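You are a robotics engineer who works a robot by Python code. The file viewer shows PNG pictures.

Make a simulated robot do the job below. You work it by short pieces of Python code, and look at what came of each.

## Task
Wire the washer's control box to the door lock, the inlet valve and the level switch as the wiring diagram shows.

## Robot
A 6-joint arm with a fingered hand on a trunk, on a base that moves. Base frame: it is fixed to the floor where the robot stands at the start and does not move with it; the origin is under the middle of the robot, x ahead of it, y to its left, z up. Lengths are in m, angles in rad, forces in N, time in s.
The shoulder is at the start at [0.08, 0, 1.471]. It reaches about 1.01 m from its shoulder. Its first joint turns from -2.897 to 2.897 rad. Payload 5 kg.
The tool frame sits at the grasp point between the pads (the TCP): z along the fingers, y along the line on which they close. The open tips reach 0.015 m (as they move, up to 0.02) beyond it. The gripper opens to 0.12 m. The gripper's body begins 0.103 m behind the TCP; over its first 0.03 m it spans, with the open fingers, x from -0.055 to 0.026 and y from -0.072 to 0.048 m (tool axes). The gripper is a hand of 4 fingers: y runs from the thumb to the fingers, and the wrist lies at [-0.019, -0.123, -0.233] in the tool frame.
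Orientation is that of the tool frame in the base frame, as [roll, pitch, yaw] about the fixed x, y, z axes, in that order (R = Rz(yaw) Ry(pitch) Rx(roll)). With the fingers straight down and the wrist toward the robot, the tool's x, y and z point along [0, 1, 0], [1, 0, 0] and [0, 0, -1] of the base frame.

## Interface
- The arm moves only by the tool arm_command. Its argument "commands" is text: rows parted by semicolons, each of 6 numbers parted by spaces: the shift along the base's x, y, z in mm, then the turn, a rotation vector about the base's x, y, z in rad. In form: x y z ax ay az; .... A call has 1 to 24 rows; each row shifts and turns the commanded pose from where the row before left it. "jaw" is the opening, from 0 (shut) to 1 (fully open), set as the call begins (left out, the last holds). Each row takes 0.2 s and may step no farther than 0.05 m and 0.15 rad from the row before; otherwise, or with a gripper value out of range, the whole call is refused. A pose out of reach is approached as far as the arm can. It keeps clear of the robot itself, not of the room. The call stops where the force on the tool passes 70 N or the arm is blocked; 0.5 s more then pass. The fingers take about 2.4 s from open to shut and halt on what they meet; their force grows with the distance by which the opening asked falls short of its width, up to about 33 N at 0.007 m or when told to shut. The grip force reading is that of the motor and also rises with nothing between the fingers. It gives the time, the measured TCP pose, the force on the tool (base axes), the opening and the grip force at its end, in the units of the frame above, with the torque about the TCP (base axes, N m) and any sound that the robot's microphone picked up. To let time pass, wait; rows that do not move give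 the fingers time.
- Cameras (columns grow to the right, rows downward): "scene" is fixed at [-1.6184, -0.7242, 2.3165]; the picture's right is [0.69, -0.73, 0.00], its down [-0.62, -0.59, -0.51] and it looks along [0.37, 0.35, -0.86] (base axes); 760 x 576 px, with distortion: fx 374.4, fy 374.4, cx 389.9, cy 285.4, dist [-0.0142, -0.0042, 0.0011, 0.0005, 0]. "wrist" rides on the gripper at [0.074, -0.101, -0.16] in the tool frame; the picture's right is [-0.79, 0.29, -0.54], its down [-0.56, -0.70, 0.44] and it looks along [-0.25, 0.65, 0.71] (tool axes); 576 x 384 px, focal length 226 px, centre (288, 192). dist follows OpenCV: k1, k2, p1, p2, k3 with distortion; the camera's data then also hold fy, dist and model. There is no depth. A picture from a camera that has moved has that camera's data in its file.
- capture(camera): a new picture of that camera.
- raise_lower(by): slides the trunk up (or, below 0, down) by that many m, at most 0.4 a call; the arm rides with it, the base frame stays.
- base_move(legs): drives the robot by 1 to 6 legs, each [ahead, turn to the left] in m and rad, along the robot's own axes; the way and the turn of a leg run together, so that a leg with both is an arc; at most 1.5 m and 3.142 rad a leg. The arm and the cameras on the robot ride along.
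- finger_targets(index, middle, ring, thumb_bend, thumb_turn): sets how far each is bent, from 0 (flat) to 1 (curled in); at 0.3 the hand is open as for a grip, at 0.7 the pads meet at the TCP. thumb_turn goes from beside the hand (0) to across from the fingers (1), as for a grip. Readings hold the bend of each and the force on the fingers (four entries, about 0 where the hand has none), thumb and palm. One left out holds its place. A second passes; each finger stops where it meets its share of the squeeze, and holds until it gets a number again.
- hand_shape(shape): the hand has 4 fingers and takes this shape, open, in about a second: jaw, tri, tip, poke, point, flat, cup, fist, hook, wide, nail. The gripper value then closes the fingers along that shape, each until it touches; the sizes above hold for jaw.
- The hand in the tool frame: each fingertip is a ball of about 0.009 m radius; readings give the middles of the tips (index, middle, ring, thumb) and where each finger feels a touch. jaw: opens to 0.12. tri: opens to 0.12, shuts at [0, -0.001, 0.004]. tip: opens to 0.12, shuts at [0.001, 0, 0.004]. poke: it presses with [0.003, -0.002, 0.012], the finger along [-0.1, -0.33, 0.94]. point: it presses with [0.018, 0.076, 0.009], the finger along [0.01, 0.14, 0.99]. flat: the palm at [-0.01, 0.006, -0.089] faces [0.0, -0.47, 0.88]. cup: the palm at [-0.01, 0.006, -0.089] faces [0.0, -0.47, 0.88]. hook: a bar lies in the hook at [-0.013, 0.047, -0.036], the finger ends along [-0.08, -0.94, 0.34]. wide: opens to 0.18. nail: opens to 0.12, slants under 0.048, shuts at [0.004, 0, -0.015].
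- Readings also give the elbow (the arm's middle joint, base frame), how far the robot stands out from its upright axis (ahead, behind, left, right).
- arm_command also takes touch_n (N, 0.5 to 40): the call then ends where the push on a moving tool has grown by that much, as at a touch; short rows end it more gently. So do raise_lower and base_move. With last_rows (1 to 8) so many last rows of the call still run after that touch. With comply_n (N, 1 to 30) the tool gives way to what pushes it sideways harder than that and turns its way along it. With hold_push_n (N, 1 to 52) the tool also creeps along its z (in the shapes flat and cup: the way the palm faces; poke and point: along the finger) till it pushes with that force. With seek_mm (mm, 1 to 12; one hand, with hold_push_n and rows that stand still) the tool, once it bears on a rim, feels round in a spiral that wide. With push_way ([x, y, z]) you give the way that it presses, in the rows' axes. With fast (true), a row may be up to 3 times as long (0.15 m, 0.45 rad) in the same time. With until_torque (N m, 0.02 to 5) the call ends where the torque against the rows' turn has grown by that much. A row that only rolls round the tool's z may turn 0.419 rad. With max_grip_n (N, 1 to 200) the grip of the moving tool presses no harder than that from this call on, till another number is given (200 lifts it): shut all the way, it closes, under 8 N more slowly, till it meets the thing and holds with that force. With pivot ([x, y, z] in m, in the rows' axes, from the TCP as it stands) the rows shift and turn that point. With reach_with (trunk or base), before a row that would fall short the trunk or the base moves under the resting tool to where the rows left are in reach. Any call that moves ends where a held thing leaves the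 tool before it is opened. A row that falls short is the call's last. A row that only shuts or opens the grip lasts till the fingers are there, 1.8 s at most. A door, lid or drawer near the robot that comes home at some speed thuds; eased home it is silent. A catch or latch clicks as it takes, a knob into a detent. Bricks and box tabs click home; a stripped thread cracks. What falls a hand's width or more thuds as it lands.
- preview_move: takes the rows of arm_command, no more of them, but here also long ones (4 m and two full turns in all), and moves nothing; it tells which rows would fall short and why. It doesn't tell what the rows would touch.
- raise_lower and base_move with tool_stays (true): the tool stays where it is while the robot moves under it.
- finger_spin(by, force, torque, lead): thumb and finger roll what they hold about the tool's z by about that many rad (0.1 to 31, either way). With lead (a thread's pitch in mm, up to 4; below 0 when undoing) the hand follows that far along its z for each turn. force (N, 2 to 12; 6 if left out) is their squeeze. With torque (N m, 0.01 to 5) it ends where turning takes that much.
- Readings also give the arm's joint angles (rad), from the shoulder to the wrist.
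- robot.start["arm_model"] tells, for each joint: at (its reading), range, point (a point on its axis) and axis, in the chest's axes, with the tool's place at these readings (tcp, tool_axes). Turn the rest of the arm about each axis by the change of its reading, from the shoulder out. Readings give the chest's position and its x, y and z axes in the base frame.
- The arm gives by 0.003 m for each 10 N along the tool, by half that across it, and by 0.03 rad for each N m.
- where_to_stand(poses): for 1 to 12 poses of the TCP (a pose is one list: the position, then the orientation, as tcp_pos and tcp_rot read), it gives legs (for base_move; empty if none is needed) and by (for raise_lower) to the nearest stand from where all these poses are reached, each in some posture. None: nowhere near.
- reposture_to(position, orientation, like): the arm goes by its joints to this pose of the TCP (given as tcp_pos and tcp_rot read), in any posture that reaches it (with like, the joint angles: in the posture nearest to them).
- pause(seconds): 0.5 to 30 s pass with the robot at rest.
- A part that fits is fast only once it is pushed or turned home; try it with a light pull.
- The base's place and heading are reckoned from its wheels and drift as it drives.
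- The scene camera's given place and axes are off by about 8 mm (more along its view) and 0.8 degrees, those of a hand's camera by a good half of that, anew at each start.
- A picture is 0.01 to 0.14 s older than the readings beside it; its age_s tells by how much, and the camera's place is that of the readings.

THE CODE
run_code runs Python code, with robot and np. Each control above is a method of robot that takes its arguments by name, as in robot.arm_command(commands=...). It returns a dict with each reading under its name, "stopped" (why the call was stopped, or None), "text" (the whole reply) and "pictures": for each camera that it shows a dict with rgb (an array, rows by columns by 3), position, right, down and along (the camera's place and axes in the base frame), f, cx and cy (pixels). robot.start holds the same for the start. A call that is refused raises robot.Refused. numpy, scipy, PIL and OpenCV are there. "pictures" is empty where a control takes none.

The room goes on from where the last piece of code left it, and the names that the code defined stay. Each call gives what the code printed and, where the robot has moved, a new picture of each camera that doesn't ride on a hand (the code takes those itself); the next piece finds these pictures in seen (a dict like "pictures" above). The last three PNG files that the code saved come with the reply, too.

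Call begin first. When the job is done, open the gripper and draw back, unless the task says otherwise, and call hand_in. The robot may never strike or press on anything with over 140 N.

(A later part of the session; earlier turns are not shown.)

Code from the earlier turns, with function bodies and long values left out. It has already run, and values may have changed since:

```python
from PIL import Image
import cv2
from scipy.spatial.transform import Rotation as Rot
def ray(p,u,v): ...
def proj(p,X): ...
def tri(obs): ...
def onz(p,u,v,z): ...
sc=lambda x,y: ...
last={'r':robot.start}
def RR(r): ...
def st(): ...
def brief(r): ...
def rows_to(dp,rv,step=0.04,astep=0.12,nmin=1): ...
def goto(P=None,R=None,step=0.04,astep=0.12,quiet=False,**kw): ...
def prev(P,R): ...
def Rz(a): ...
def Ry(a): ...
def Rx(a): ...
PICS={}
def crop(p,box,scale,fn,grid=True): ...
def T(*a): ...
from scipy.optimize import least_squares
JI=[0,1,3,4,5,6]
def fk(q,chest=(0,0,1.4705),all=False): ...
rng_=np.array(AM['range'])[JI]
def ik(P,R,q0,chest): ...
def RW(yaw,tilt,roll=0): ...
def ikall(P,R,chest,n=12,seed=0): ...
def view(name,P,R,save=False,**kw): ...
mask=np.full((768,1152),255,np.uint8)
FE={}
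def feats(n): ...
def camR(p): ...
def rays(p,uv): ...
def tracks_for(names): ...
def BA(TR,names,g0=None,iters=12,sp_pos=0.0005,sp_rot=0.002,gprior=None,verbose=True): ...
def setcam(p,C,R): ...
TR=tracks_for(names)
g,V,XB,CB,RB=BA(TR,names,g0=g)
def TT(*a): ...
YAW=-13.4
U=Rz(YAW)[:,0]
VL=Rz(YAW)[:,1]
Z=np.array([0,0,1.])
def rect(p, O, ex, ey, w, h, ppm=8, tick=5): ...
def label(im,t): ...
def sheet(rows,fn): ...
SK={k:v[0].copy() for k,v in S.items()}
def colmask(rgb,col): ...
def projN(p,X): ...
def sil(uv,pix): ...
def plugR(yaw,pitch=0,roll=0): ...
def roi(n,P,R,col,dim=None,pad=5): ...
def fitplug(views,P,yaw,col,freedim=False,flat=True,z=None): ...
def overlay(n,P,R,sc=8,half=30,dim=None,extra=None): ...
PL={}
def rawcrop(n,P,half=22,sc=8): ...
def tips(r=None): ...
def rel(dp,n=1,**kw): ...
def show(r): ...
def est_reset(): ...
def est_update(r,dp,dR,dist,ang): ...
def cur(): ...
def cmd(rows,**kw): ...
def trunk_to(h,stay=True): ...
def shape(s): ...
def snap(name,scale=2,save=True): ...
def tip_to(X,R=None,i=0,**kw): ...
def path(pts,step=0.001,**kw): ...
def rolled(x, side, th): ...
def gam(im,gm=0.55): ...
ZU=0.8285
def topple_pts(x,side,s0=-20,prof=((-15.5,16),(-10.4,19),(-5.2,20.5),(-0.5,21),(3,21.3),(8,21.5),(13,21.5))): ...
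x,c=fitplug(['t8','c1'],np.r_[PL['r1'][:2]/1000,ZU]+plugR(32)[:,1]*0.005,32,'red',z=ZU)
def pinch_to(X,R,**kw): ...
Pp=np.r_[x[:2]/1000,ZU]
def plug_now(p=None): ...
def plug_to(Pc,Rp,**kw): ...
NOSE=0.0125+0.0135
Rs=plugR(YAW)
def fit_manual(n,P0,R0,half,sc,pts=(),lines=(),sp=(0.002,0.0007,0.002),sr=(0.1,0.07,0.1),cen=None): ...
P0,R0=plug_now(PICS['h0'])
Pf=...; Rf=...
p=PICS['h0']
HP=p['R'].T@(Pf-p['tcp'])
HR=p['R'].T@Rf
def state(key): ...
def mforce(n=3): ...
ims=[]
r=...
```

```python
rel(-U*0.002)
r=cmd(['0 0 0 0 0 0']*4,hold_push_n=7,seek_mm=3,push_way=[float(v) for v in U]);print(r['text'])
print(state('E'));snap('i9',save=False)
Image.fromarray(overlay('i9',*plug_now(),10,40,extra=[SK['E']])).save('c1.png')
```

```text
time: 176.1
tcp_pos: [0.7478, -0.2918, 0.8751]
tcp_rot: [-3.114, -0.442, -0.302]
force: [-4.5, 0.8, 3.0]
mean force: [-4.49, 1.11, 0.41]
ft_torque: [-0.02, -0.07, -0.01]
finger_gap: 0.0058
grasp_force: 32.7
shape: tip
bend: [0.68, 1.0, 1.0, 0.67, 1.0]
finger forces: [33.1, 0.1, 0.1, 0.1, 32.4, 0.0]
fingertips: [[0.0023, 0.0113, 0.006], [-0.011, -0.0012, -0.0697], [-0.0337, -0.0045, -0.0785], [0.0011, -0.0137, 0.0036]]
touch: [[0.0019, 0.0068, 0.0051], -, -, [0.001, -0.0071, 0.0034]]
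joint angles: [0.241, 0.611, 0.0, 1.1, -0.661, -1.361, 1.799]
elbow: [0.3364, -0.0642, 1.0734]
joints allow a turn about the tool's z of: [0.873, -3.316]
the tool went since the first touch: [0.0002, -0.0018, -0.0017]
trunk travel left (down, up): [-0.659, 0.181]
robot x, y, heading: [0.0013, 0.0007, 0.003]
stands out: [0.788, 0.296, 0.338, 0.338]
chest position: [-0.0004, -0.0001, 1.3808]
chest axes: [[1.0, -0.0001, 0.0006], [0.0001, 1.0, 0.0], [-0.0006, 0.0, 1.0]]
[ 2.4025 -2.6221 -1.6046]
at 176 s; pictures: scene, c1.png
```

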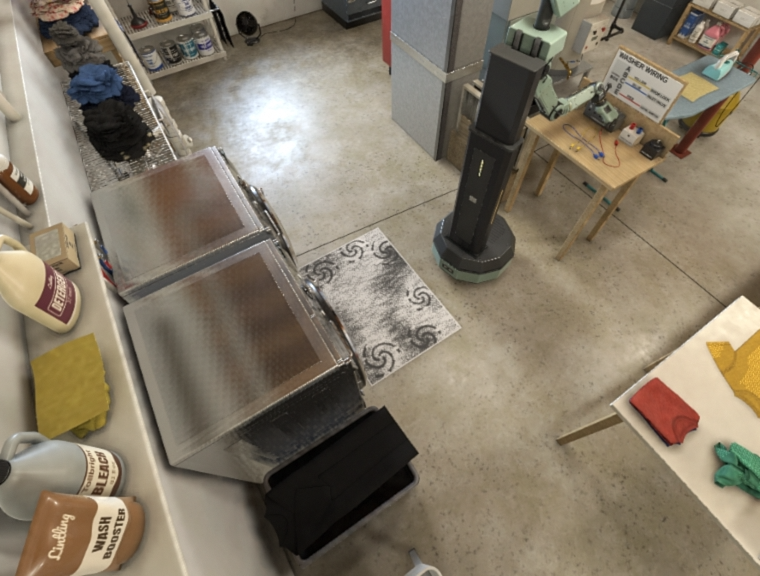

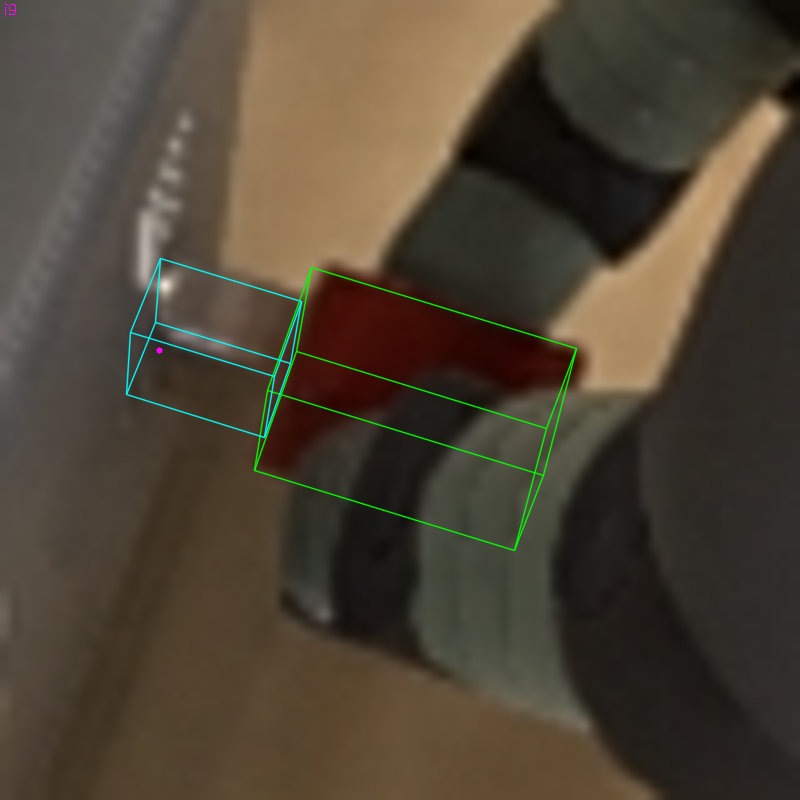

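```python
rel(-U*0.04,4);st()
def ik_base(P,R,base,h,q0=None):
    bx,by,bth=base;Rb=Rz(bth);Pl=Rb.T@(np.array(P)-[bx,by,0]);Rl=Rb.T@R
    if q0 is None:
        return ikall(Pl,Rl,(0,0,h),n=4)
    return ik(Pl,Rl,q0,(0,0,h))
for base in ((0,0,0),(0.03,-0.25,-13)):
  for h in (1.40,1.30,1.20):
    print(base,h)
    for k in ('lock','B','E','valve','level'):
        P=SK[k]-U*0.015
        s=ik_base(P,RW(YAW,28,82),base,h)
        s=[q for q in s if q[5]<0]
        print('  ',k,[(np.round(q[JI],2).tolist(),fk(q,np.array([0,0,h]),True)[2][3].round(2).tolist()) for q in s])
```

```text
(0, 0, 0) 1.4
   lock [([0.26, 0.63, 0.84, 0.76, -1.12, 1.78], [0.34, -0.07, 1.09])]
   B [([0.52, 0.75, 0.61, 0.83, -1.24, 1.51], [0.34, -0.15, 1.13])]
   E []
   valve []
   level []
(0, 0, 0) 1.3
   lock [([0.26, 0.61, 1.17, 0.69, -1.36, 2.0], [0.33, -0.07, 0.99])]
   B [([0.52, 0.68, 1.03, 0.77, -1.48, 1.77], [0.33, -0.14, 1.01])]
   E [([0.7, 0.87, 0.66, 0.8, -1.49, 1.51], [0.34, -0.22, 1.07])]
   valve []
   level []
(0, 0, 0) 1.2
   lock [([0.26, 0.67, 1.36, 0.67, -1.55, 2.16], [0.35, -0.07, 0.9])]
   B [([0.52, 0.73, 1.24, 0.77, -1.67, 1.94], [0.34, -0.15, 0.92])]
   E [([0.7, 0.87, 0.96, 0.81, -1.69, 1.73], [0.34, -0.22, 0.97])]
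   valve []
   level []
(0.03, -0.25, -13) 1.4
   lock [([-0.43, 0.5, 1.06, 0.53, -0.92, 2.28], [0.29, 0.1, 1.06])]
   B [([-0.14, 0.36, 1.29, 0.65, -1.15, 2.06], [0.26, 0.03, 1.03])]
   E [([0.1, 0.35, 1.3, 0.73, -1.31, 1.86], [0.25, -0.02, 1.03])]
   valve [([0.35, 0.43, 1.17, 0.79, -1.45, 1.65], [0.27, -0.07, 1.05])]
   level [([0.58, 0.67, 0.76, 0.81, -1.49, 1.36], [0.32, -0.16, 1.11])]
(0.03, -0.25, -13) 1.3
   lock [([-0.43, 0.5, 1.35, 0.45, -1.18, 2.44], [0.29, 0.1, 0.96])]
   B [([-0.14, 0.38, 1.54, 0.6, -1.38, 2.23], [0.27, 0.03, 0.94])]
   E [([0.1, 0.38, 1.55, 0.7, -1.52, 2.05], [0.26, -0.02, 0.94])]
   valve [([0.35, 0.45, 1.44, 0.79, -1.65, 1.85], [0.28, -0.07, 0.95])]
   level [([0.58, 0.64, 1.12, 0.81, -1.72, 1.59], [0.31, -0.15, 1.0])]
(0.03, -0.25, -13) 1.2
   lock [([-0.43, 0.58, 1.52, 0.42, -1.4, 2.55], [0.31, 0.11, 0.88])]
   B [([-0.14, 0.47, 1.71, 0.58, -1.59, 2.37], [0.3, 0.03, 0.86])]
   E [([0.1, 0.47, 1.72, 0.71, -1.72, 2.22], [0.3, -0.02, 0.85])]
   valve [([0.35, 0.53, 1.61, 0.82, -1.82, 2.03], [0.3, -0.08, 0.87])]
   level [([0.58, 0.69, 1.31, 0.86, -1.89, 1.78], [0.32, -0.16, 0.91])]
at 178 s; pictures: scene
```

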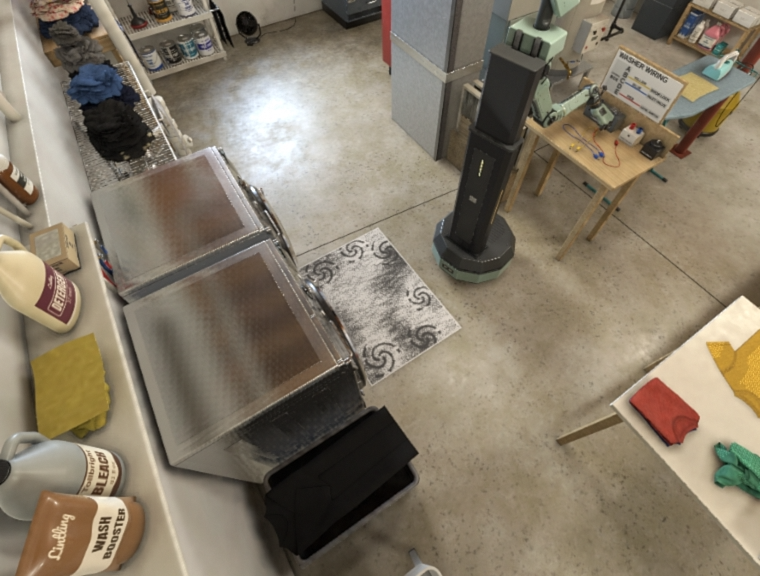

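```python
def TC(u,v,z): return U*u+VL*v+Z*z
def uv(P): return np.array([P@U,P@VL,P[2]])
Pd=TC(0.735,-0.19,0.8295)
plug_to(Pd+[0,0,0.035],plugR(20),step=0.02)
r=plug_to(Pd+[0,0,0.004],plugR(20),step=0.008);show(r)
for i in range(5):
    rel([0,0,-0.001]);F=mforce(2);print(plug_now()[0],F)
    if F[2]>1: break
r=cmd(['0 0 0 0 0 0']*3,jaw=0.2);show(r)
r=rel([0,0,0.07],7);st();snap('c1')
```

```text
t 179.3 pos [ 0.6686 -0.3588  0.8692] rot [-3.109 -0.449  0.288] F [-0.4, 0.6, -0.4] gap 0.0061 g 15.9 stop None
t 181.0 pos [ 0.6664 -0.3564  0.8414] rot [-3.113 -0.441  0.287] F [0.3, 0.4, 0.4] gap 0.007 g 14.6 stop None
t 181.0 pos [ 0.6664 -0.3564  0.8414] rot [-3.113 -0.441  0.287] F [0.3, 0.4, 0.4] gap 0.007 g 14.6 stop None
   ff [14.9, 0.0, 0.0, 0.1, 14.9, 0.1] tips [[0.6749, -0.365, 0.8384], [0.6639, -0.3404, 0.8384]] {'touch': [[0.0023, 0.0051, 0.0049], None, None, [0.0024, -0.0082, 0.0035]]}
[ 0.6705 -0.3539  0.8336] [ 0.517  -0.1852  0.19  ]
[ 0.6707 -0.3548  0.8327] [0.2724 0.0649 0.03  ]
[ 0.6702 -0.3549  0.8316] [-0.0361  0.0222  0.06  ]
[ 0.6708 -0.3549  0.83  ] [-0.2163 -0.0413 -0.25  ]
[ 0.6712 -0.3548  0.8291] [-0.1093 -0.0158 -0.43  ]
t 187.5 pos [ 0.6678 -0.3579  0.8362] rot [-3.113 -0.443  0.287] F [-0.1, -0.1, -0.9] gap 0.0249 g 0.0 stop None
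   ff [0.1, 0.0, 0.0, 0.0, 0.0, 0.0] tips [[0.6768, -0.3773, 0.8318], [0.6619, -0.336, 0.8325]] {'mean force': [0.22, -0.27, -0.13]}
at 190 s; pictures: scene, c1.png
```

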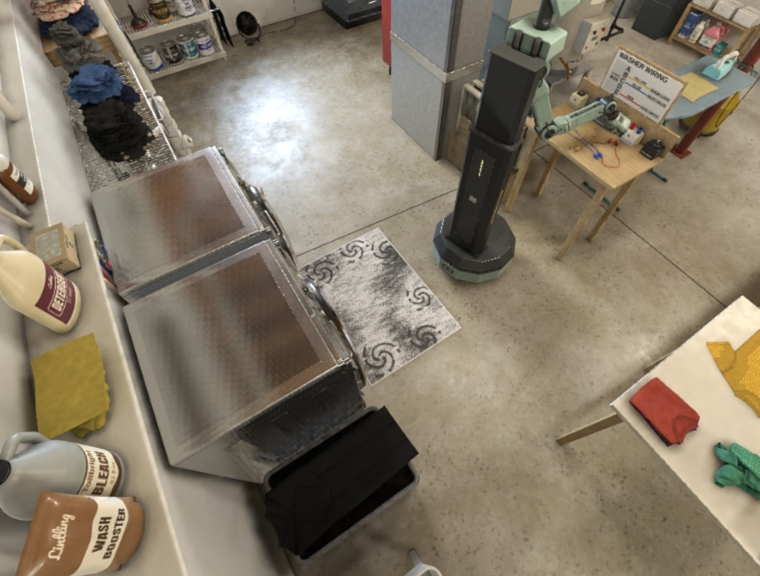

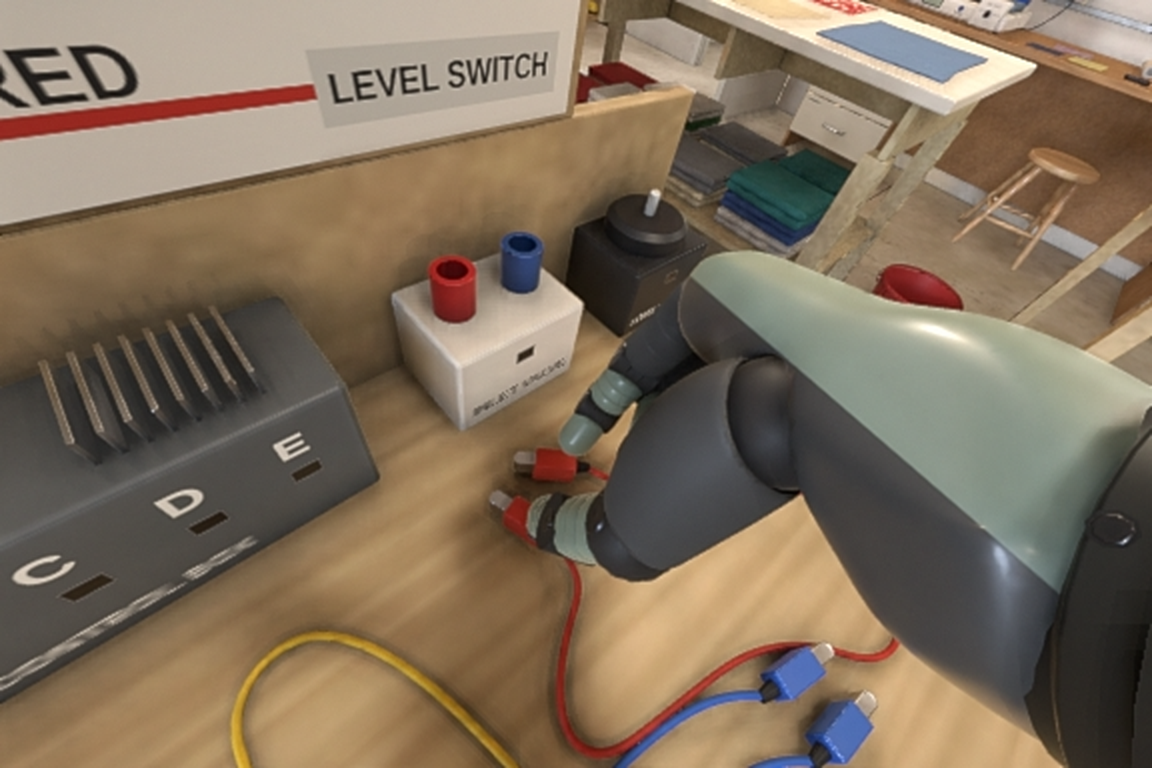

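```python
hm=cv2.resize(mask,(576,384),interpolation=cv2.INTER_NEAREST)
hm2=np.full((768,1152),255,np.uint8)
cv2.fillPoly(hm2,[np.array([(1152,385),(1000,305),(880,290),(740,242),(680,265),(575,370),(545,450),(515,500),(520,570),(600,630),(680,640),(800,520),(870,650),(1040,768),(1152,768)])],0)
hm2=cv2.resize(hm2,(576,384),interpolation=cv2.INTER_NEAREST)
def ortho(ns,fn,u0=0.42,u1=0.90,v0=-0.48,v1=0.28,ppm=1600,z=0.825):
    us=u1-(np.arange(int((u1-u0)*ppm))+.5)/ppm;vs=v1-(np.arange(int((v1-v0)*ppm))+.5)/ppm
    G=us[:,None,None]*U+vs[None,:,None]*VL+Z*z
    out=np.zeros(G.shape,np.uint8);best=np.zeros(G.shape[:2])
    for n in ns:
        p=PICS[n];D=G-p['position'];zz=D@p['along'];mu=(p['cx']+p['f']*(D@p['right'])/zz).astype(np.float32);mv=(p['cy']+p['f']*(D@p['down'])/zz).astype(np.float32)
        ok=(cv2.remap(hm2,mu,mv,cv2.INTER_NEAREST)>0)&(zz>0.02)
        w=ok*np.abs(D[...,2])/np.linalg.norm(D,axis=2)**2
        im=cv2.remap(p['rgb'],mu,mv,cv2.INTER_CUBIC);s=w>best;out[s]=im[s];best[s]=w[s]
    for u in np.arange(np.ceil(u0*20)/20,u1,0.05):
        y=int((u1-u)*ppm);cv2.putText(out,'%.2f'%u,(2,y+4),0,0.4,(255,0,255),1)
        for v in np.arange(np.ceil(v0*20)/20,v1,0.05):
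            x=int((v1-v)*ppm);cv2.circle(out,(x,y),1,(0,255,0),-1)
    for v in np.arange(np.ceil(v0*20)/20,v1,0.05): cv2.putText(out,'%.2f'%v,(int((v1-v)*ppm)-16,12),0,0.4,(255,0,255),1)
    Image.fromarray(out).save(fn)
view('o1',TC(0.66,-0.36,0.98),RW(35,5))
view('o2',TC(0.62,-0.18,0.98),RW(55,5))
view('o3',TC(0.62,0.0,0.98),RW(65,5))
ortho(['o1','o2','o3'],'c1.png')
```

```text
o1 [ 0.5574 -0.5038  0.9792] [ 0.85  0.59  0.    1.54  0.01 -1.48  0.14] 1.3812
o2 [ 0.5619 -0.3171  0.9808] [ 0.66  0.35  0.    1.95  0.1  -1.66  0.02] 1.3821
o3 [ 0.6018 -0.1426  0.9795] [ 0.31  0.27  0.    2.08 -0.01 -1.7   0.15] 1.3821
at 196 s; pictures: scene, c1.png
```

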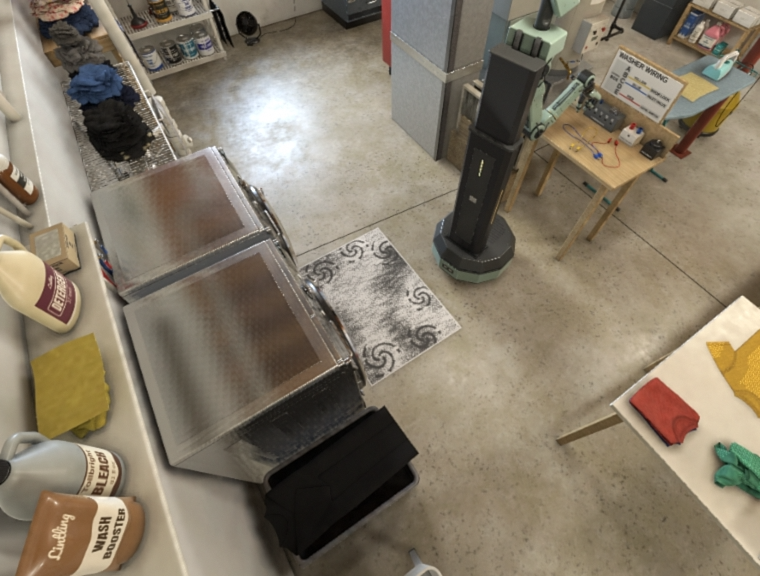

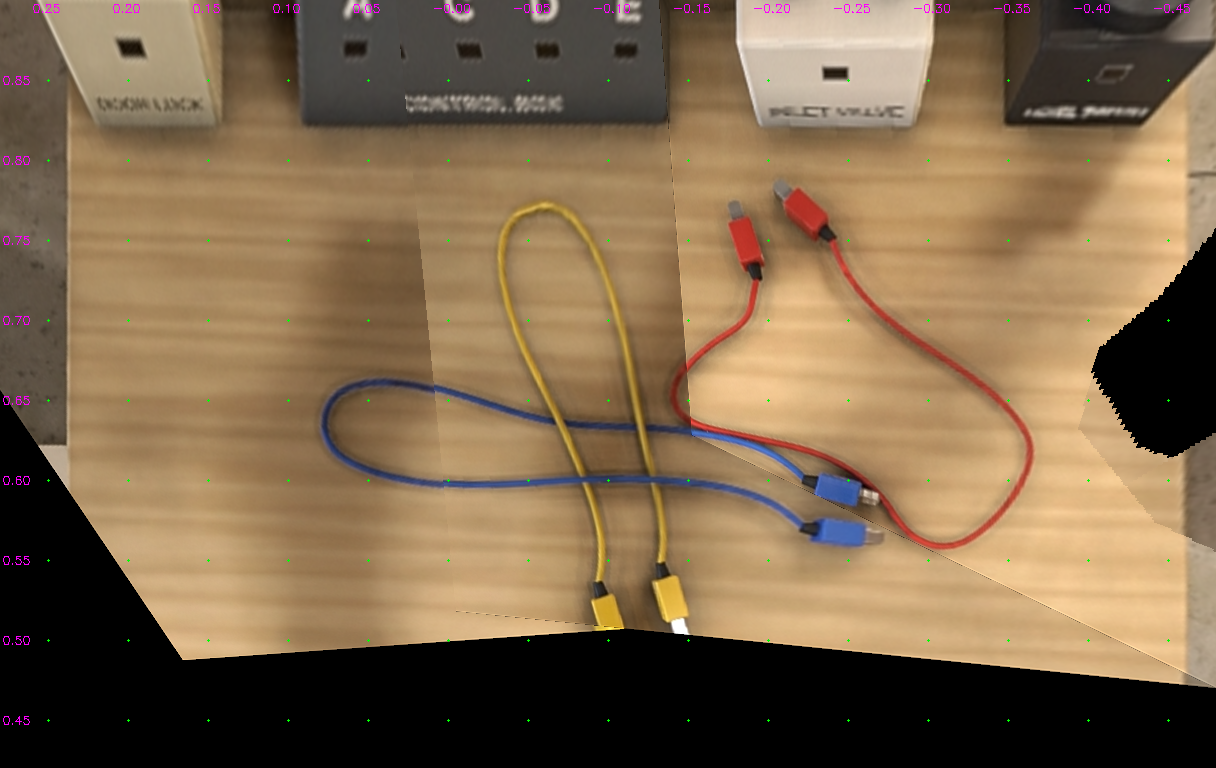

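```python
def goto_seq(P,Rs_,check=True,**kw):
    """straight line to P through a list of orientations"""
    p0,R0=cur();rows=[];n=len(Rs_);Rp=R0
    for R in Rs_:
        rows+=rows_to((np.array(P)-p0)/n,Rot.from_matrix(R@Rp.T).as_rotvec(),kw.get('step',0.03),kw.get('astep',0.10));Rp=R
    if check:
        k=int(np.ceil(len(rows)/24));A=np.array([[float(x) for x in s.split()] for s in rows])
        rr=[]
        for i in range(0,len(A),k):
            dR=np.eye(3)
            for a in A[i:i+k]: dR=Rot.from_rotvec(a[3:]).as_matrix()@dR
            rr.append(' '.join('%.4f'%x for x in np.r_[A[i:i+k,:3].sum(0),Rot.from_matrix(dR).as_rotvec()]))
        t=robot.preview_move(commands='; '.join(rr))['text']
        if not t.startswith('every'): print('PREVIEW',t.split('\n')[0]);return None
    r=cmd(rows);brief(r);print('   q',np.round(r['joint angles'],2),'elbow',r['elbow']);return r
cmd(['0 0 0 0 0 0'],jaw=0.10)
goto_seq(TC(0.72,0.17,0.95),[RW(20,20,25),RW(YAW,28,60),RW(YAW,28,84)])
r=goto_seq(TC(0.78,0.19,0.90),[RW(YAW,28,84)])
snap('c1')
```

```text
t 202.9 pos [ 0.742  -0.0029  0.9502] rot [-1.669 -0.05  -0.719] F [-0.8, 0.2, 0.0] gap 0.0126 g 0.0 stop None
   q [ 0.3   0.38  0.    1.53  0.72 -1.48  2.07] elbow [0.2596, -0.0533, 1.0156]
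t 203.9 pos [0.8014 0.0041 0.8989] rot [-1.662 -0.049 -0.724] F [-0.3, -0.7, 1.1] gap 0.0125 g 0.0 stop None
   q [ 0.25  0.51  0.    1.16  0.74 -1.27  1.94] elbow [0.3042, -0.0569, 1.044]
at 204 s; pictures: scene, c1.png
```

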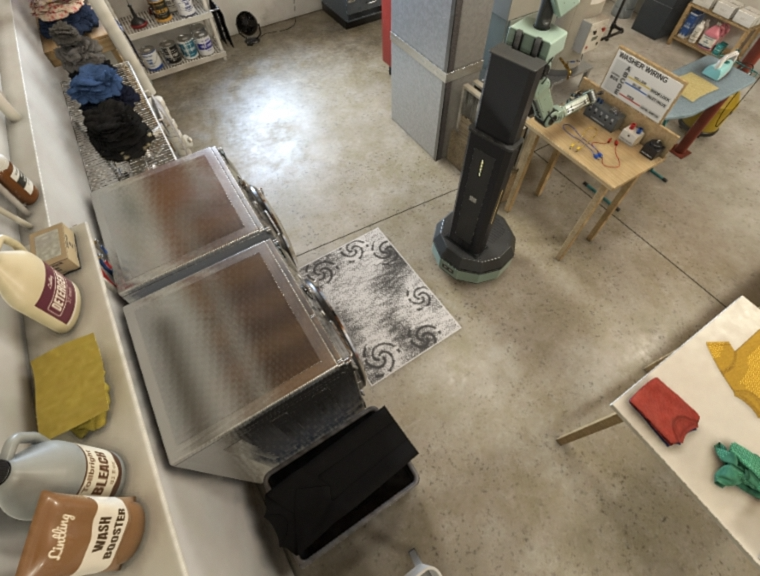

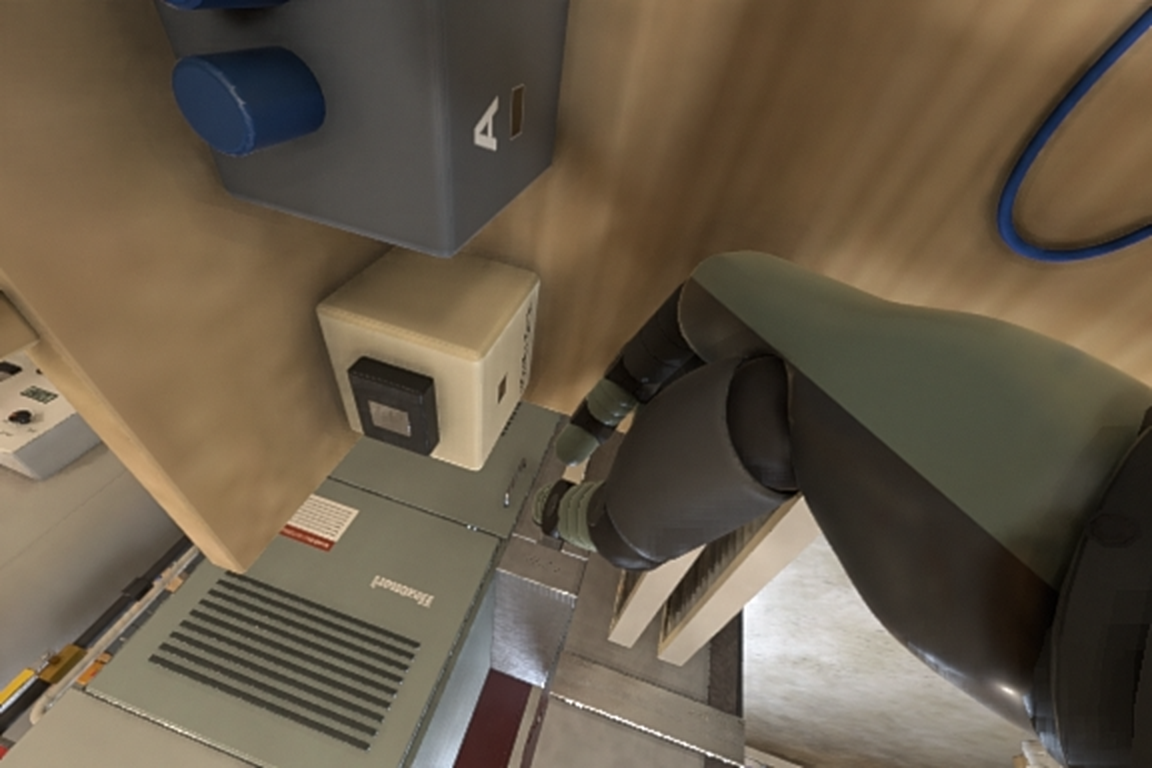

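```python
r=rel([0,0,-0.02],8,touch_n=3);show(r)
for i in range(16):
    r=rel([0,0,-0.0015]);F=mforce(2);r=last['r'];print(cur()[0][2].round(4),F.round(1),r['finger forces'],r['ft_torque'],r.get('touch'))
    if F[2]>1.5 or max(r['finger forces'])>1: break
snap('c1')
rel([0,0,0.04],4)
```

```text
t 205.8 pos [0.8011 0.0046 0.8785] rot [-1.664 -0.048 -0.722] F [-0.2, -0.7, 0.3] gap 0.0125 g 0.0 stop None
   ff [0.1, 0.0, 0.0, 0.1, 0.1, 0.0] tips [[0.8052, 0.0057, 0.8631], [0.8034, 0.008, 0.8944]] {}
0.8781 [ 0.3 -0.  -0.2] [0.0, 0.1, 0.1, 0.0, 0.0, 0.0] [0.02, 0.0, -0.03] None
0.8761 [0.6 0.4 0.2] [0.0, 0.0, 0.1, 0.0, 0.0, 0.0] [0.06, -0.01, 0.01] None
0.8747 [ 0.3  0.2 -0.1] [0.0, 0.1, 0.0, 0.0, 0.0, 0.0] [0.03, 0.0, 0.01] None
0.8733 [ 0.2 -0.3  0.2] [0.1, 0.0, 0.0, 0.0, 0.0, 0.0] [0.02, 0.01, 0.02] None
0.8714 [ 0.1 -0.2  0. ] [0.0, 0.1, 0.1, 0.1, 0.1, 0.0] [0.02, -0.01, -0.02] None
0.8698 [-0.1 -0.4  0.2] [0.0, 0.0, 0.1, 0.0, 0.0, 0.0] [0.02, 0.01, 0.02] None
0.8688 [-0.5 -0.1  0.1] [0.1, 0.1, 0.0, 0.0, 0.0, 0.1] [0.0, 0.01, -0.01] None
0.8672 [-0.3 -0.1 -0.1] [0.0, 0.1, 0.0, 0.0, 0.1, 0.1] [0.02, 0.0, 0.0] None
0.8663 [-0.1 -0.   2.4] [0.1, 3.0, 0.0, 0.0, 0.0, 0.0] [-0.08, 0.08, -0.02] [None, [-0.0133, 0.0457, -0.0354], None, None]
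at 216 s; pictures: scene, c1.png
```

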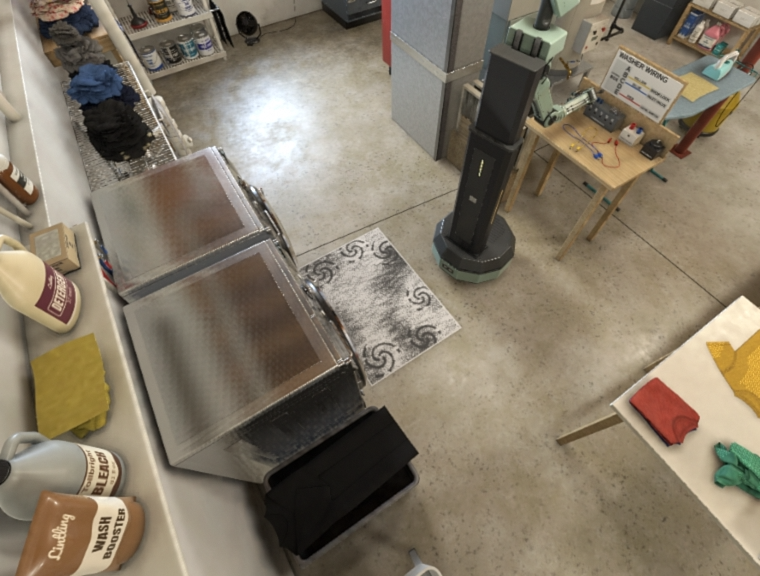

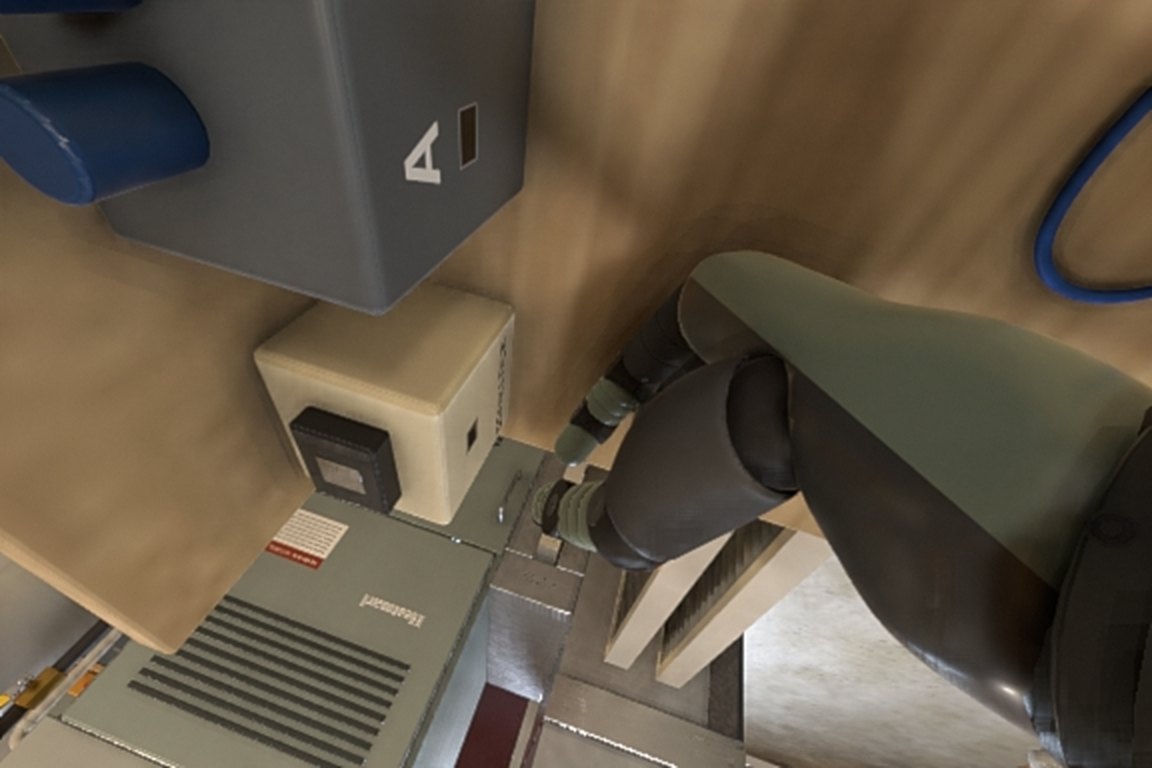

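```python
def ik_fast(P,R,base,h):
    bx,by,bth=base;Rb=Rz(bth);Pl=Rb.T@(np.array(P)-[bx,by,0]);Rl=Rb.T@R
    global rng_
    keep=rng_.copy();rng_=keep.copy();rng_[3]=[-2.86,2.86];rng_[4]=[-2.6,0];rng_[5]=[-4.5,4.5]
    best=None
    for q6 in (-2,2):
        q0=np.array([-np.arctan2(Pl[1],Pl[0]),.5,0,1.2,0,-1.5,q6]);q,e=ik(Pl,Rl,q0,(0,0,h))
        if best is None or e<best[1]: best=(q,e)
        if e<1e-3: break
    rng_=keep;q=best[0];q[6]=(q[6]+np.pi)%(2*np.pi)-np.pi
    return q,best[1]
for name,P,yaw in (('y1',[0.478,-0.215,0.835],184),('b2',[0.532,-0.38,0.835],-112)):
  for base in ((0,0,0),(-0.08,0,0),(0.04,-0.25,-13),(0.06,-0.1,-13),(-0.05,-0.45,-13),(0.08,0.15,-13)):
    out=[]
    for h in (1.55,1.5,1.45,1.40,1.35):
        q,e=ik_fast(P,RW(yaw,24,-7),base,h)
        if e<1e-3: out.append((h,np.round(q[[3,5,6]],2).tolist()))
    print(name,base,out)
```

```text
y1 (0, 0, 0) [(1.4, [0.64, -2.15, -2.03]), (1.35, [0.88, -2.32, -1.93])]
y1 (-0.08, 0, 0) []
y1 (0.04, -0.25, -13) [(1.55, [0.79, -1.77, -1.76]), (1.5, [1.06, -1.93, -1.64]), (1.45, [1.26, -2.06, -1.52]), (1.4, [1.42, -2.17, -1.4]), (1.35, [1.55, -2.26, -1.27])]
y1 (0.06, -0.1, -13) [(1.55, [0.56, -1.83, -2.05]), (1.5, [0.92, -2.05, -1.93]), (1.45, [1.14, -2.2, -1.83]), (1.4, [1.31, -2.33, -1.72]), (1.35, [1.44, -2.44, -1.59])]
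y1 (-0.05, -0.45, -13) [(1.45, [0.76, -1.66, -1.38]), (1.4, [0.99, -1.79, -1.24]), (1.35, [1.15, -1.89, -1.12])]
y1 (0.08, 0.15, -13) [(1.35, [0.64, -2.29, -2.28])]
b2 (0, 0, 0) []
b2 (-0.08, 0, 0) []
b2 (0.04, -0.25, -13) [(1.45, [0.65, -2.15, -2.77]), (1.4, [0.91, -2.35, -2.81]), (1.35, [1.09, -2.51, -2.86])]
b2 (0.06, -0.1, -13) [(1.45, [0.46, -2.01, -3.01]), (1.4, [0.81, -2.24, -3.11]), (1.35, [1.0, -2.39, 3.07])]
b2 (-0.05, -0.45, -13) []
b2 (0.08, 0.15, -13) []
at 216 s; pictures: none, as the robot has not moved
```

```python
for u,v in ((0.05,-0.22),(0.05,-0.28),(0.08,-0.25),(0.03,-0.32)):
    B=TC(u,v,0);base=(B[0],B[1],YAW);print(u,v,B)
    out=[]
    for h in (1.55,1.5,1.45):
        q,e=ik_fast([0.478,-0.215,0.835],RW(184,25,-7),base,h)
        if e<1e-3: out.append((h,np.round(q[[3,5,6]],2).tolist()))
    print('  y1',out)
    for k in ('lock','C','level'):
        out=[]
        for h in (1.42,1.36,1.30):
            q,e=ik_fast(SK[k]-U*0.015,RW(YAW,25,83),base,h)
            if e<1e-3: out.append((h,np.round(q[[3,5,6]],2).tolist()))
        print('  ',k,out)
```

```text
0.05 -0.22 [-0.0023 -0.2256  0.    ]
  y1 [(1.5, [0.77, -1.87, -1.72]), (1.45, [1.03, -2.02, -1.59])]
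   lock [(1.42, [0.74, -0.84, 2.02]), (1.36, [1.0, -1.02, 2.18]), (1.3, [1.17, -1.16, 2.29])]
   C [(1.42, [1.01, -1.16, 1.81]), (1.36, [1.21, -1.3, 1.94]), (1.3, [1.36, -1.43, 2.05])]
   level [(1.36, [0.26, -1.4, 1.2]), (1.3, [0.74, -1.63, 1.44])]
0.05 -0.28 [-0.0163 -0.284   0.    ]
  y1 [(1.5, [0.73, -1.79, -1.65]), (1.45, [1.0, -1.94, -1.51])]
   lock [(1.42, [0.46, -0.69, 1.98]), (1.36, [0.84, -0.91, 2.22]), (1.3, [1.04, -1.07, 2.34])]
   C [(1.42, [0.98, -1.08, 1.88]), (1.36, [1.19, -1.22, 2.02]), (1.3, [1.35, -1.36, 2.13])]
   level [(1.36, [0.75, -1.52, 1.43]), (1.3, [0.97, -1.65, 1.58])]
0.08 -0.25 [ 0.0199 -0.2617  0.    ]
  y1 [(1.55, [0.61, -1.7, -1.78]), (1.5, [0.95, -1.89, -1.63]), (1.45, [1.16, -2.02, -1.51])]
   lock [(1.42, [0.86, -0.85, 2.13]), (1.36, [1.09, -1.01, 2.27]), (1.3, [1.25, -1.16, 2.37])]
   C [(1.42, [1.15, -1.16, 1.89]), (1.36, [1.34, -1.3, 2.02]), (1.3, [1.48, -1.43, 2.13])]
   level [(1.42, [0.46, -1.4, 1.22]), (1.36, [0.84, -1.59, 1.42]), (1.3, [1.04, -1.72, 1.56])]
0.03 -0.32 [-0.045  -0.3182  0.    ]
  y1 [(1.5, [0.45, -1.65, -1.69]), (1.45, [0.84, -1.85, -1.51])]
   lock [(1.36, [0.43, -0.72, 2.11]), (1.3, [0.78, -0.94, 2.31])]
   C [(1.42, [0.81, -0.99, 1.88]), (1.36, [1.05, -1.14, 2.03]), (1.3, [1.22, -1.28, 2.15])]
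   level [(1.36, [0.75, -1.46, 1.48]), (1.3, [0.97, -1.6, 1.62])]
at 216 s; pictures: none, as the robot has not moved
```

```python
goto_seq(TC(0.66,0.12,1.0),[RW(YAW,28,50),RW(30,15,10)])
trunk_to(1.52,stay=False)
goto_seq([0.58,0.0,1.12],[RW(70,0,0)])
r=robot.base_move(legs=[[0,-np.pi/2],[0.277,0],[0,np.pi/2+np.radians(YAW)]]);last['r']=r;est_reset()
print(r['text'])
```

```text
t 220.3 pos [ 0.6689 -0.0366  1.0002] rot [-2.967 -0.256  0.48 ] F [0.2, 0.6, 0.1] gap 0.0126 g 0.1 stop None
   q [ 0.01  0.44  0.    1.9  -0.31 -1.88  0.98] elbow [0.2863, -0.0015, 1.0271]
chest [0.0015, -0.0004, 1.5161] None
t 224.6 pos [0.5782 0.0005 1.1214] rot [-3.141  0.     1.226] F [-0.2, 0.2, -0.4] gap 0.0126 g 0.0 stop None
   q [-0.06  0.21  0.    2.2  -0.24 -1.8   0.28] elbow [0.2004, 0.0072, 1.1238]
time: 235.1
tcp_pos: [0.5637, -0.4159, 1.1204]
tcp_rot: [-3.138, -0.005, 0.98]
force: [0.2, 0.1, -0.1]
ft_torque: [0.01, 0.02, -0.01]
finger_gap: 0.0126
grasp_force: 0.2
shape: tip
bend: [0.65, 0.93, 0.95, 0.66, 1.0]
finger forces: [0.1, 0.0, 0.0, 0.0, 0.0, 0.1]
fingertips: [[0.0016, 0.0151, 0.0049], [-0.0114, -0.0044, -0.0544], [-0.0332, -0.008, -0.0652], [0.0002, -0.0162, 0.0026]]
joint angles: [-0.059, 0.208, 0.0, 2.203, -0.243, -1.801, 0.278]
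elbow: [0.2015, -0.318, 1.1264]
trunk travel left (down, up): [-0.796, 0.044]
robot x, y, heading: [-0.0012, -0.2762, -0.246]
stands out: [0.631, 0.296, 0.338, 0.338]
chest position: [0.0021, -0.2761, 1.5164]
chest axes: [[0.97, -0.2431, -0.0001], [0.2431, 0.97, 0.0001], [0.0001, -0.0001, 1.0]]
at 235 s; pictures: scene
```

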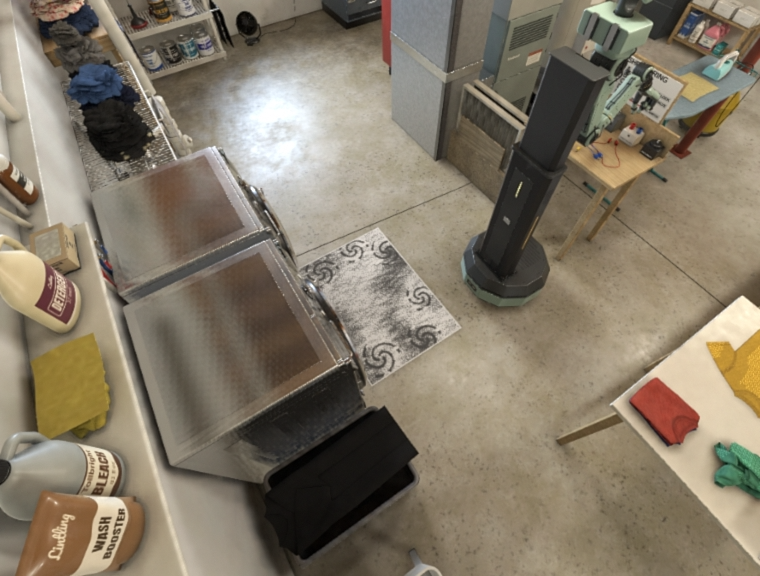

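```python
trunk_to(1.42)
view('d1',TC(0.68,-0.45,0.95),RW(45,8))
view('d2',TC(0.68,-0.30,0.93),RW(60,0))
view('d3',TC(0.70,-0.12,0.93),RW(70,0))
view('d4',TC(0.72,0.05,0.93),RW(72,0))
view('d5',TC(0.70,0.12,0.92),RW(0,35))
view('d6',TC(0.72,-0.02,0.92),RW(-13,38))
view('d7',TC(0.72,-0.22,0.92),RW(-13,38))
view('d8',TC(0.60,-0.2,0.94),RW(85,10),True)
MAPD=np.array([FE[n][1][np.argmin(np.abs(FE[n][0]-u).sum(1))] for _,o in TR for n,u in o]);MAPI=np.array([i for i,(_,o) in enumerate(TR) for _ in o])
MAPX=XB.copy();MAPN=np.array([len(o) for _,o in TR])
def match_map(n,tol=12):
    k,d=feats(n);ms=cv2.BFMatcher().knnMatch(d,MAPD,k=6);out=[]
    for m in ms:
        i=MAPI[m[0].trainIdx];sec=[x for x in m[1:] if MAPI[x.trainIdx]!=i]
        if (not sec or m[0].distance<0.8*sec[0].distance) and MAPN[i]>=3: out.append((i,m[0].queryIdx))
    out=np.array(out);X=MAPX[out[:,0]];u=k[out[:,1]]
    ok=(np.linalg.norm(projN(PICS[n],X)-u,axis=1)<tol)&((X-PICS[n]['position'])@PICS[n]['along']>0.05)
    return out[ok,0],u[ok]
ns=['d%d'%i for i in range(1,9)]
M={n:match_map(n,25) for n in ns};print({n:len(M[n][0]) for n in ns})
def xf(y,X): return (X-[0.7,-0.3,0])@Rz(np.degrees(y[3])).T+[0.7,-0.3,0]+y[:3]
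def f(y):
    r=[]
    for i,n in enumerate(ns):
        p=PICS[n];v=y[4+6*i:10+6*i];X=xf(y,MAPX[M[n][0]]);X=(X-p['position']-v[:3])@Rot.from_rotvec(v[3:]).as_matrix()+p['position']
        e=(projN(p,X)-M[n][1])/0.4;en=np.linalg.norm(e,axis=1,keepdims=True)+1e-9
        r+=[(e*np.sqrt(cc**2*np.log1p((en/cc)**2))/en).ravel(),v[:3]/0.0005,v[3:]/0.0015]
    return np.concatenate(r)
y=np.zeros(4+6*len(ns))
for cc in (20,5,1.5): y=least_squares(f,y,x_scale=0.001).x
print(y[:3]*1000,np.degrees(y[3]));print((y[4:].reshape(-1,6)*1000).round(1));print(np.median(np.abs(f(y))))
```

```text
chest [0.0014, -0.2752, 1.4527] None
d1 [ 0.5573 -0.5971  0.9498] [ 0.37  0.18  0.    1.85  0.   -1.38  0.22] 1.4527
d2 [ 0.5927 -0.4466  0.9307] [ 0.02  0.12  0.    1.89 -0.16 -1.38  0.24] 1.4531
d3 [ 0.6528 -0.2801  0.9296] [-0.33  0.22  0.    1.76 -0.26 -1.38  0.41] 1.4531
d4 [ 0.711  -0.1196  0.9283] [-0.61  0.44  0.    1.43 -0.39 -1.35  0.67] 1.4531
d5 [ 0.707  -0.0468  0.9187] [-0.91  0.61  0.    0.95 -0.86 -1.57  2.44] 1.4531
d6 [ 0.6946 -0.1855  0.9208] [-0.74  0.45  0.    1.2  -0.89 -1.65  2.45] 1.4531
d7 [ 0.6494 -0.3808  0.9187] [-0.4   0.17  0.    1.61 -0.84 -1.48  2.13] 1.4531
d8 [ 0.5364 -0.3346  0.9401] [ 0.02 -0.04  0.    2.09  0.25 -1.42 -0.08] 1.4522
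{'d1': 151, 'd2': 98, 'd3': 70, 'd4': 48, 'd5': 128, 'd6': 183, 'd7': 209, 'd8': 80}
[5.3552 4.0636 0.2987] 0.19637176493213832
[[ 0.7  0.7  0.6 -0.9 -1.  -2.2]
 [-0.3 -1.2 -0.5  3.8 -2.1 -1.5]
 [-0.1 -0.9 -0.2  5.  -0.9 -1.5]
 [-0.3  1.  -0.2  1.8  0.3  0.5]
 [-0.5 -0.1  0.   0.6  2.3  2.5]
 [-0.5 -0.2  0.1  2.9 -0.4  0.6]
 [ 0.2  0.3  0.5 -0.  -0.8 -1.2]
 [ 0.9  0.4 -0.3  2.3  0.2 -1.7]]
0.4852557157228724
at 256 s; pictures: scene, d8.png
```

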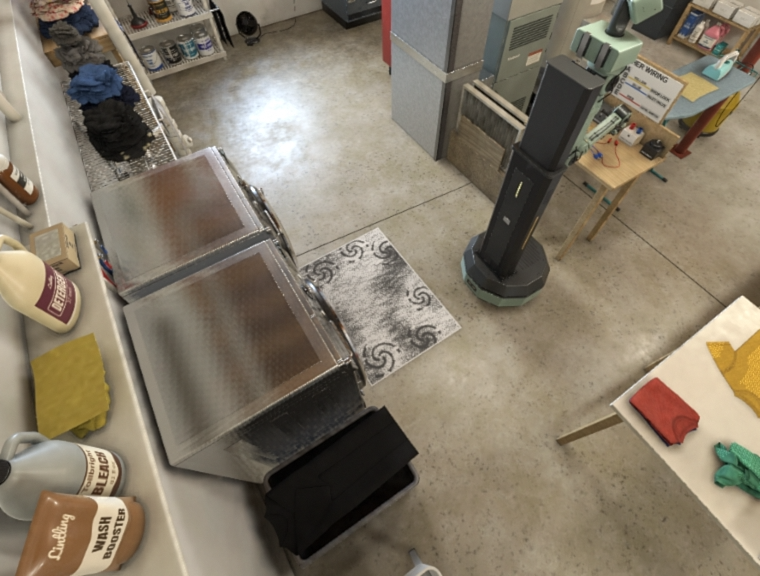

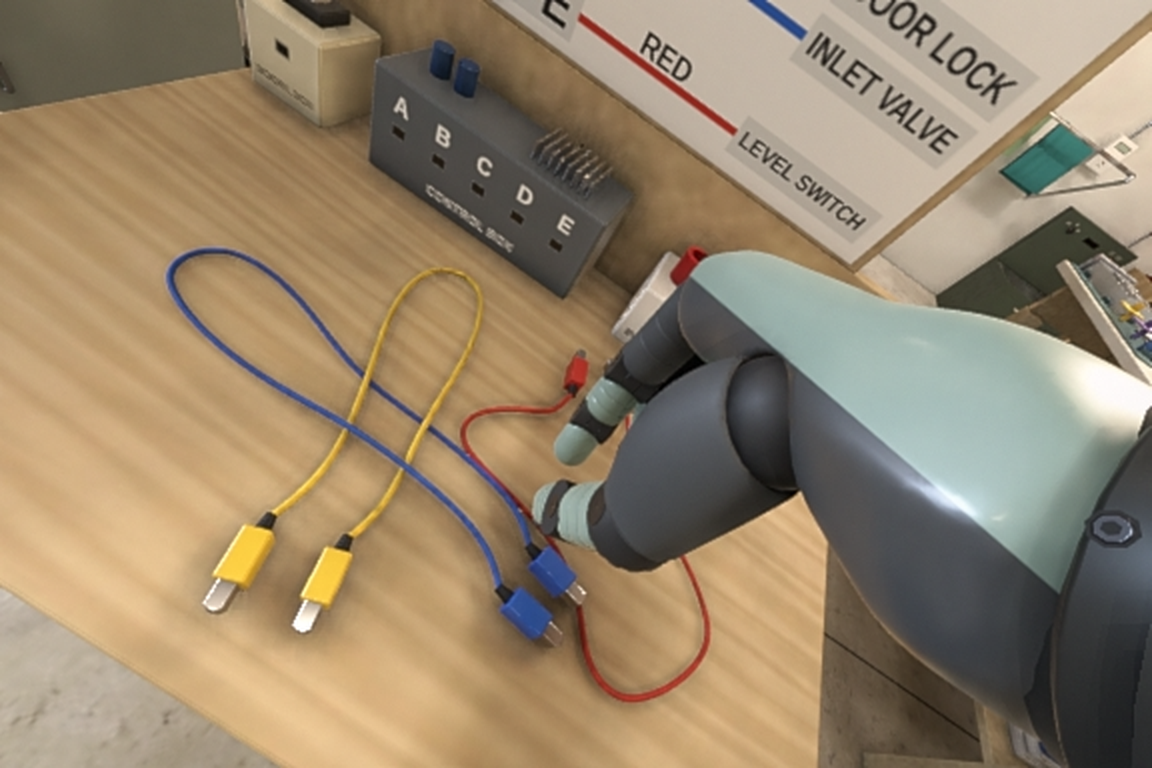

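```python
yT=y[:4].copy();yT[2]=0
MAPX=xf(yT,MAPX)
for k in SK: SK[k]=xf(yT,SK[k][None])[0]
YAW+=np.degrees(yT[3]);U=Rz(YAW)[:,0];VL=Rz(YAW)[:,1]
for i,n in enumerate(ns):
    p=PICS[n];v=y[4+6*i:10+6*i];setcam(p,p['position']+v[:3],Rot.from_rotvec(v[3:]).as_matrix()@camR(p))
print({k:uv(SK[k]).round(4).tolist() for k in SK})
vs={'B':['d3','d6','d5'],'C':['d3','d6','d8'],'E':['d2','d3','d7'],'lock':['d4','d5','d8'],'valve':['d1','d2','d7'],'level':['d1','d7','d6']}
rows=[[label(rect(n,SK[k],-VL,Z,26,20,8),k+' '+n) for n in v] for k,v in vs.items()]
sheet([rows[0]+rows[1],rows[2]+rows[3],rows[4]+rows[5]],'c1.png')
def colmask(rgb,col):
    x=rgb.astype(np.float32)+4;r,g_,b=x[...,0],x[...,1],x[...,2]
    if col=='red': v=(r-g_)/(r+g_); m=(v-0.22)/0.2
    elif col=='blue': v=(b-r)/(b+r); m=(v+0.12)/0.3
    else: v=(g_-b)/(g_+b); m=(v-0.25)/0.10
    return np.clip(m,0,1)*np.clip((x.max(-1)-35)/25,0,1)
view('d9',TC(0.56,-0.10,0.90),RW(135,15))
ims=[]
for k in ('y1','y2'):
    P=xf(yT,PL[k][None,:3]/1000)[0];x,c=fitplug(['d8','d9'],P,184,'yellow',z=ZU);print(x,c);PL[k]=x
    ims+=[overlay(n,x[:3]/1000,plugR(x[3]),5,34) for n in ('d8','d9')]
sheet([ims],'c2.png')
```

```text
{'A': [0.8271, 0.0638, 0.8697], 'B': [0.8271, 0.022, 0.8697], 'C': [0.8271, -0.0202, 0.8697], 'E': [0.8271, -0.1039, 0.8697], 'lock': [0.8271, 0.1846, 0.8697], 'valve': [0.8271, -0.24, 0.8697], 'level': [0.8271, -0.3907, 0.8697], 'D': [0.8271, -0.0621, 0.8697]}
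d9 [ 0.5242 -0.2254  0.8999] [-0.07  0.11  0.    1.77  0.66 -1.64 -0.74] 1.4522
[ 484.2674 -213.4057  828.5     184.3858    0.        0.       25.2      13.       16.    ] 36.858629665785685
[ 487.3517 -253.653   828.5     183.0223    0.        0.       25.2      13.       16.    ] 34.82039156494434
at 259 s; pictures: scene, c1.png, c2.png
```

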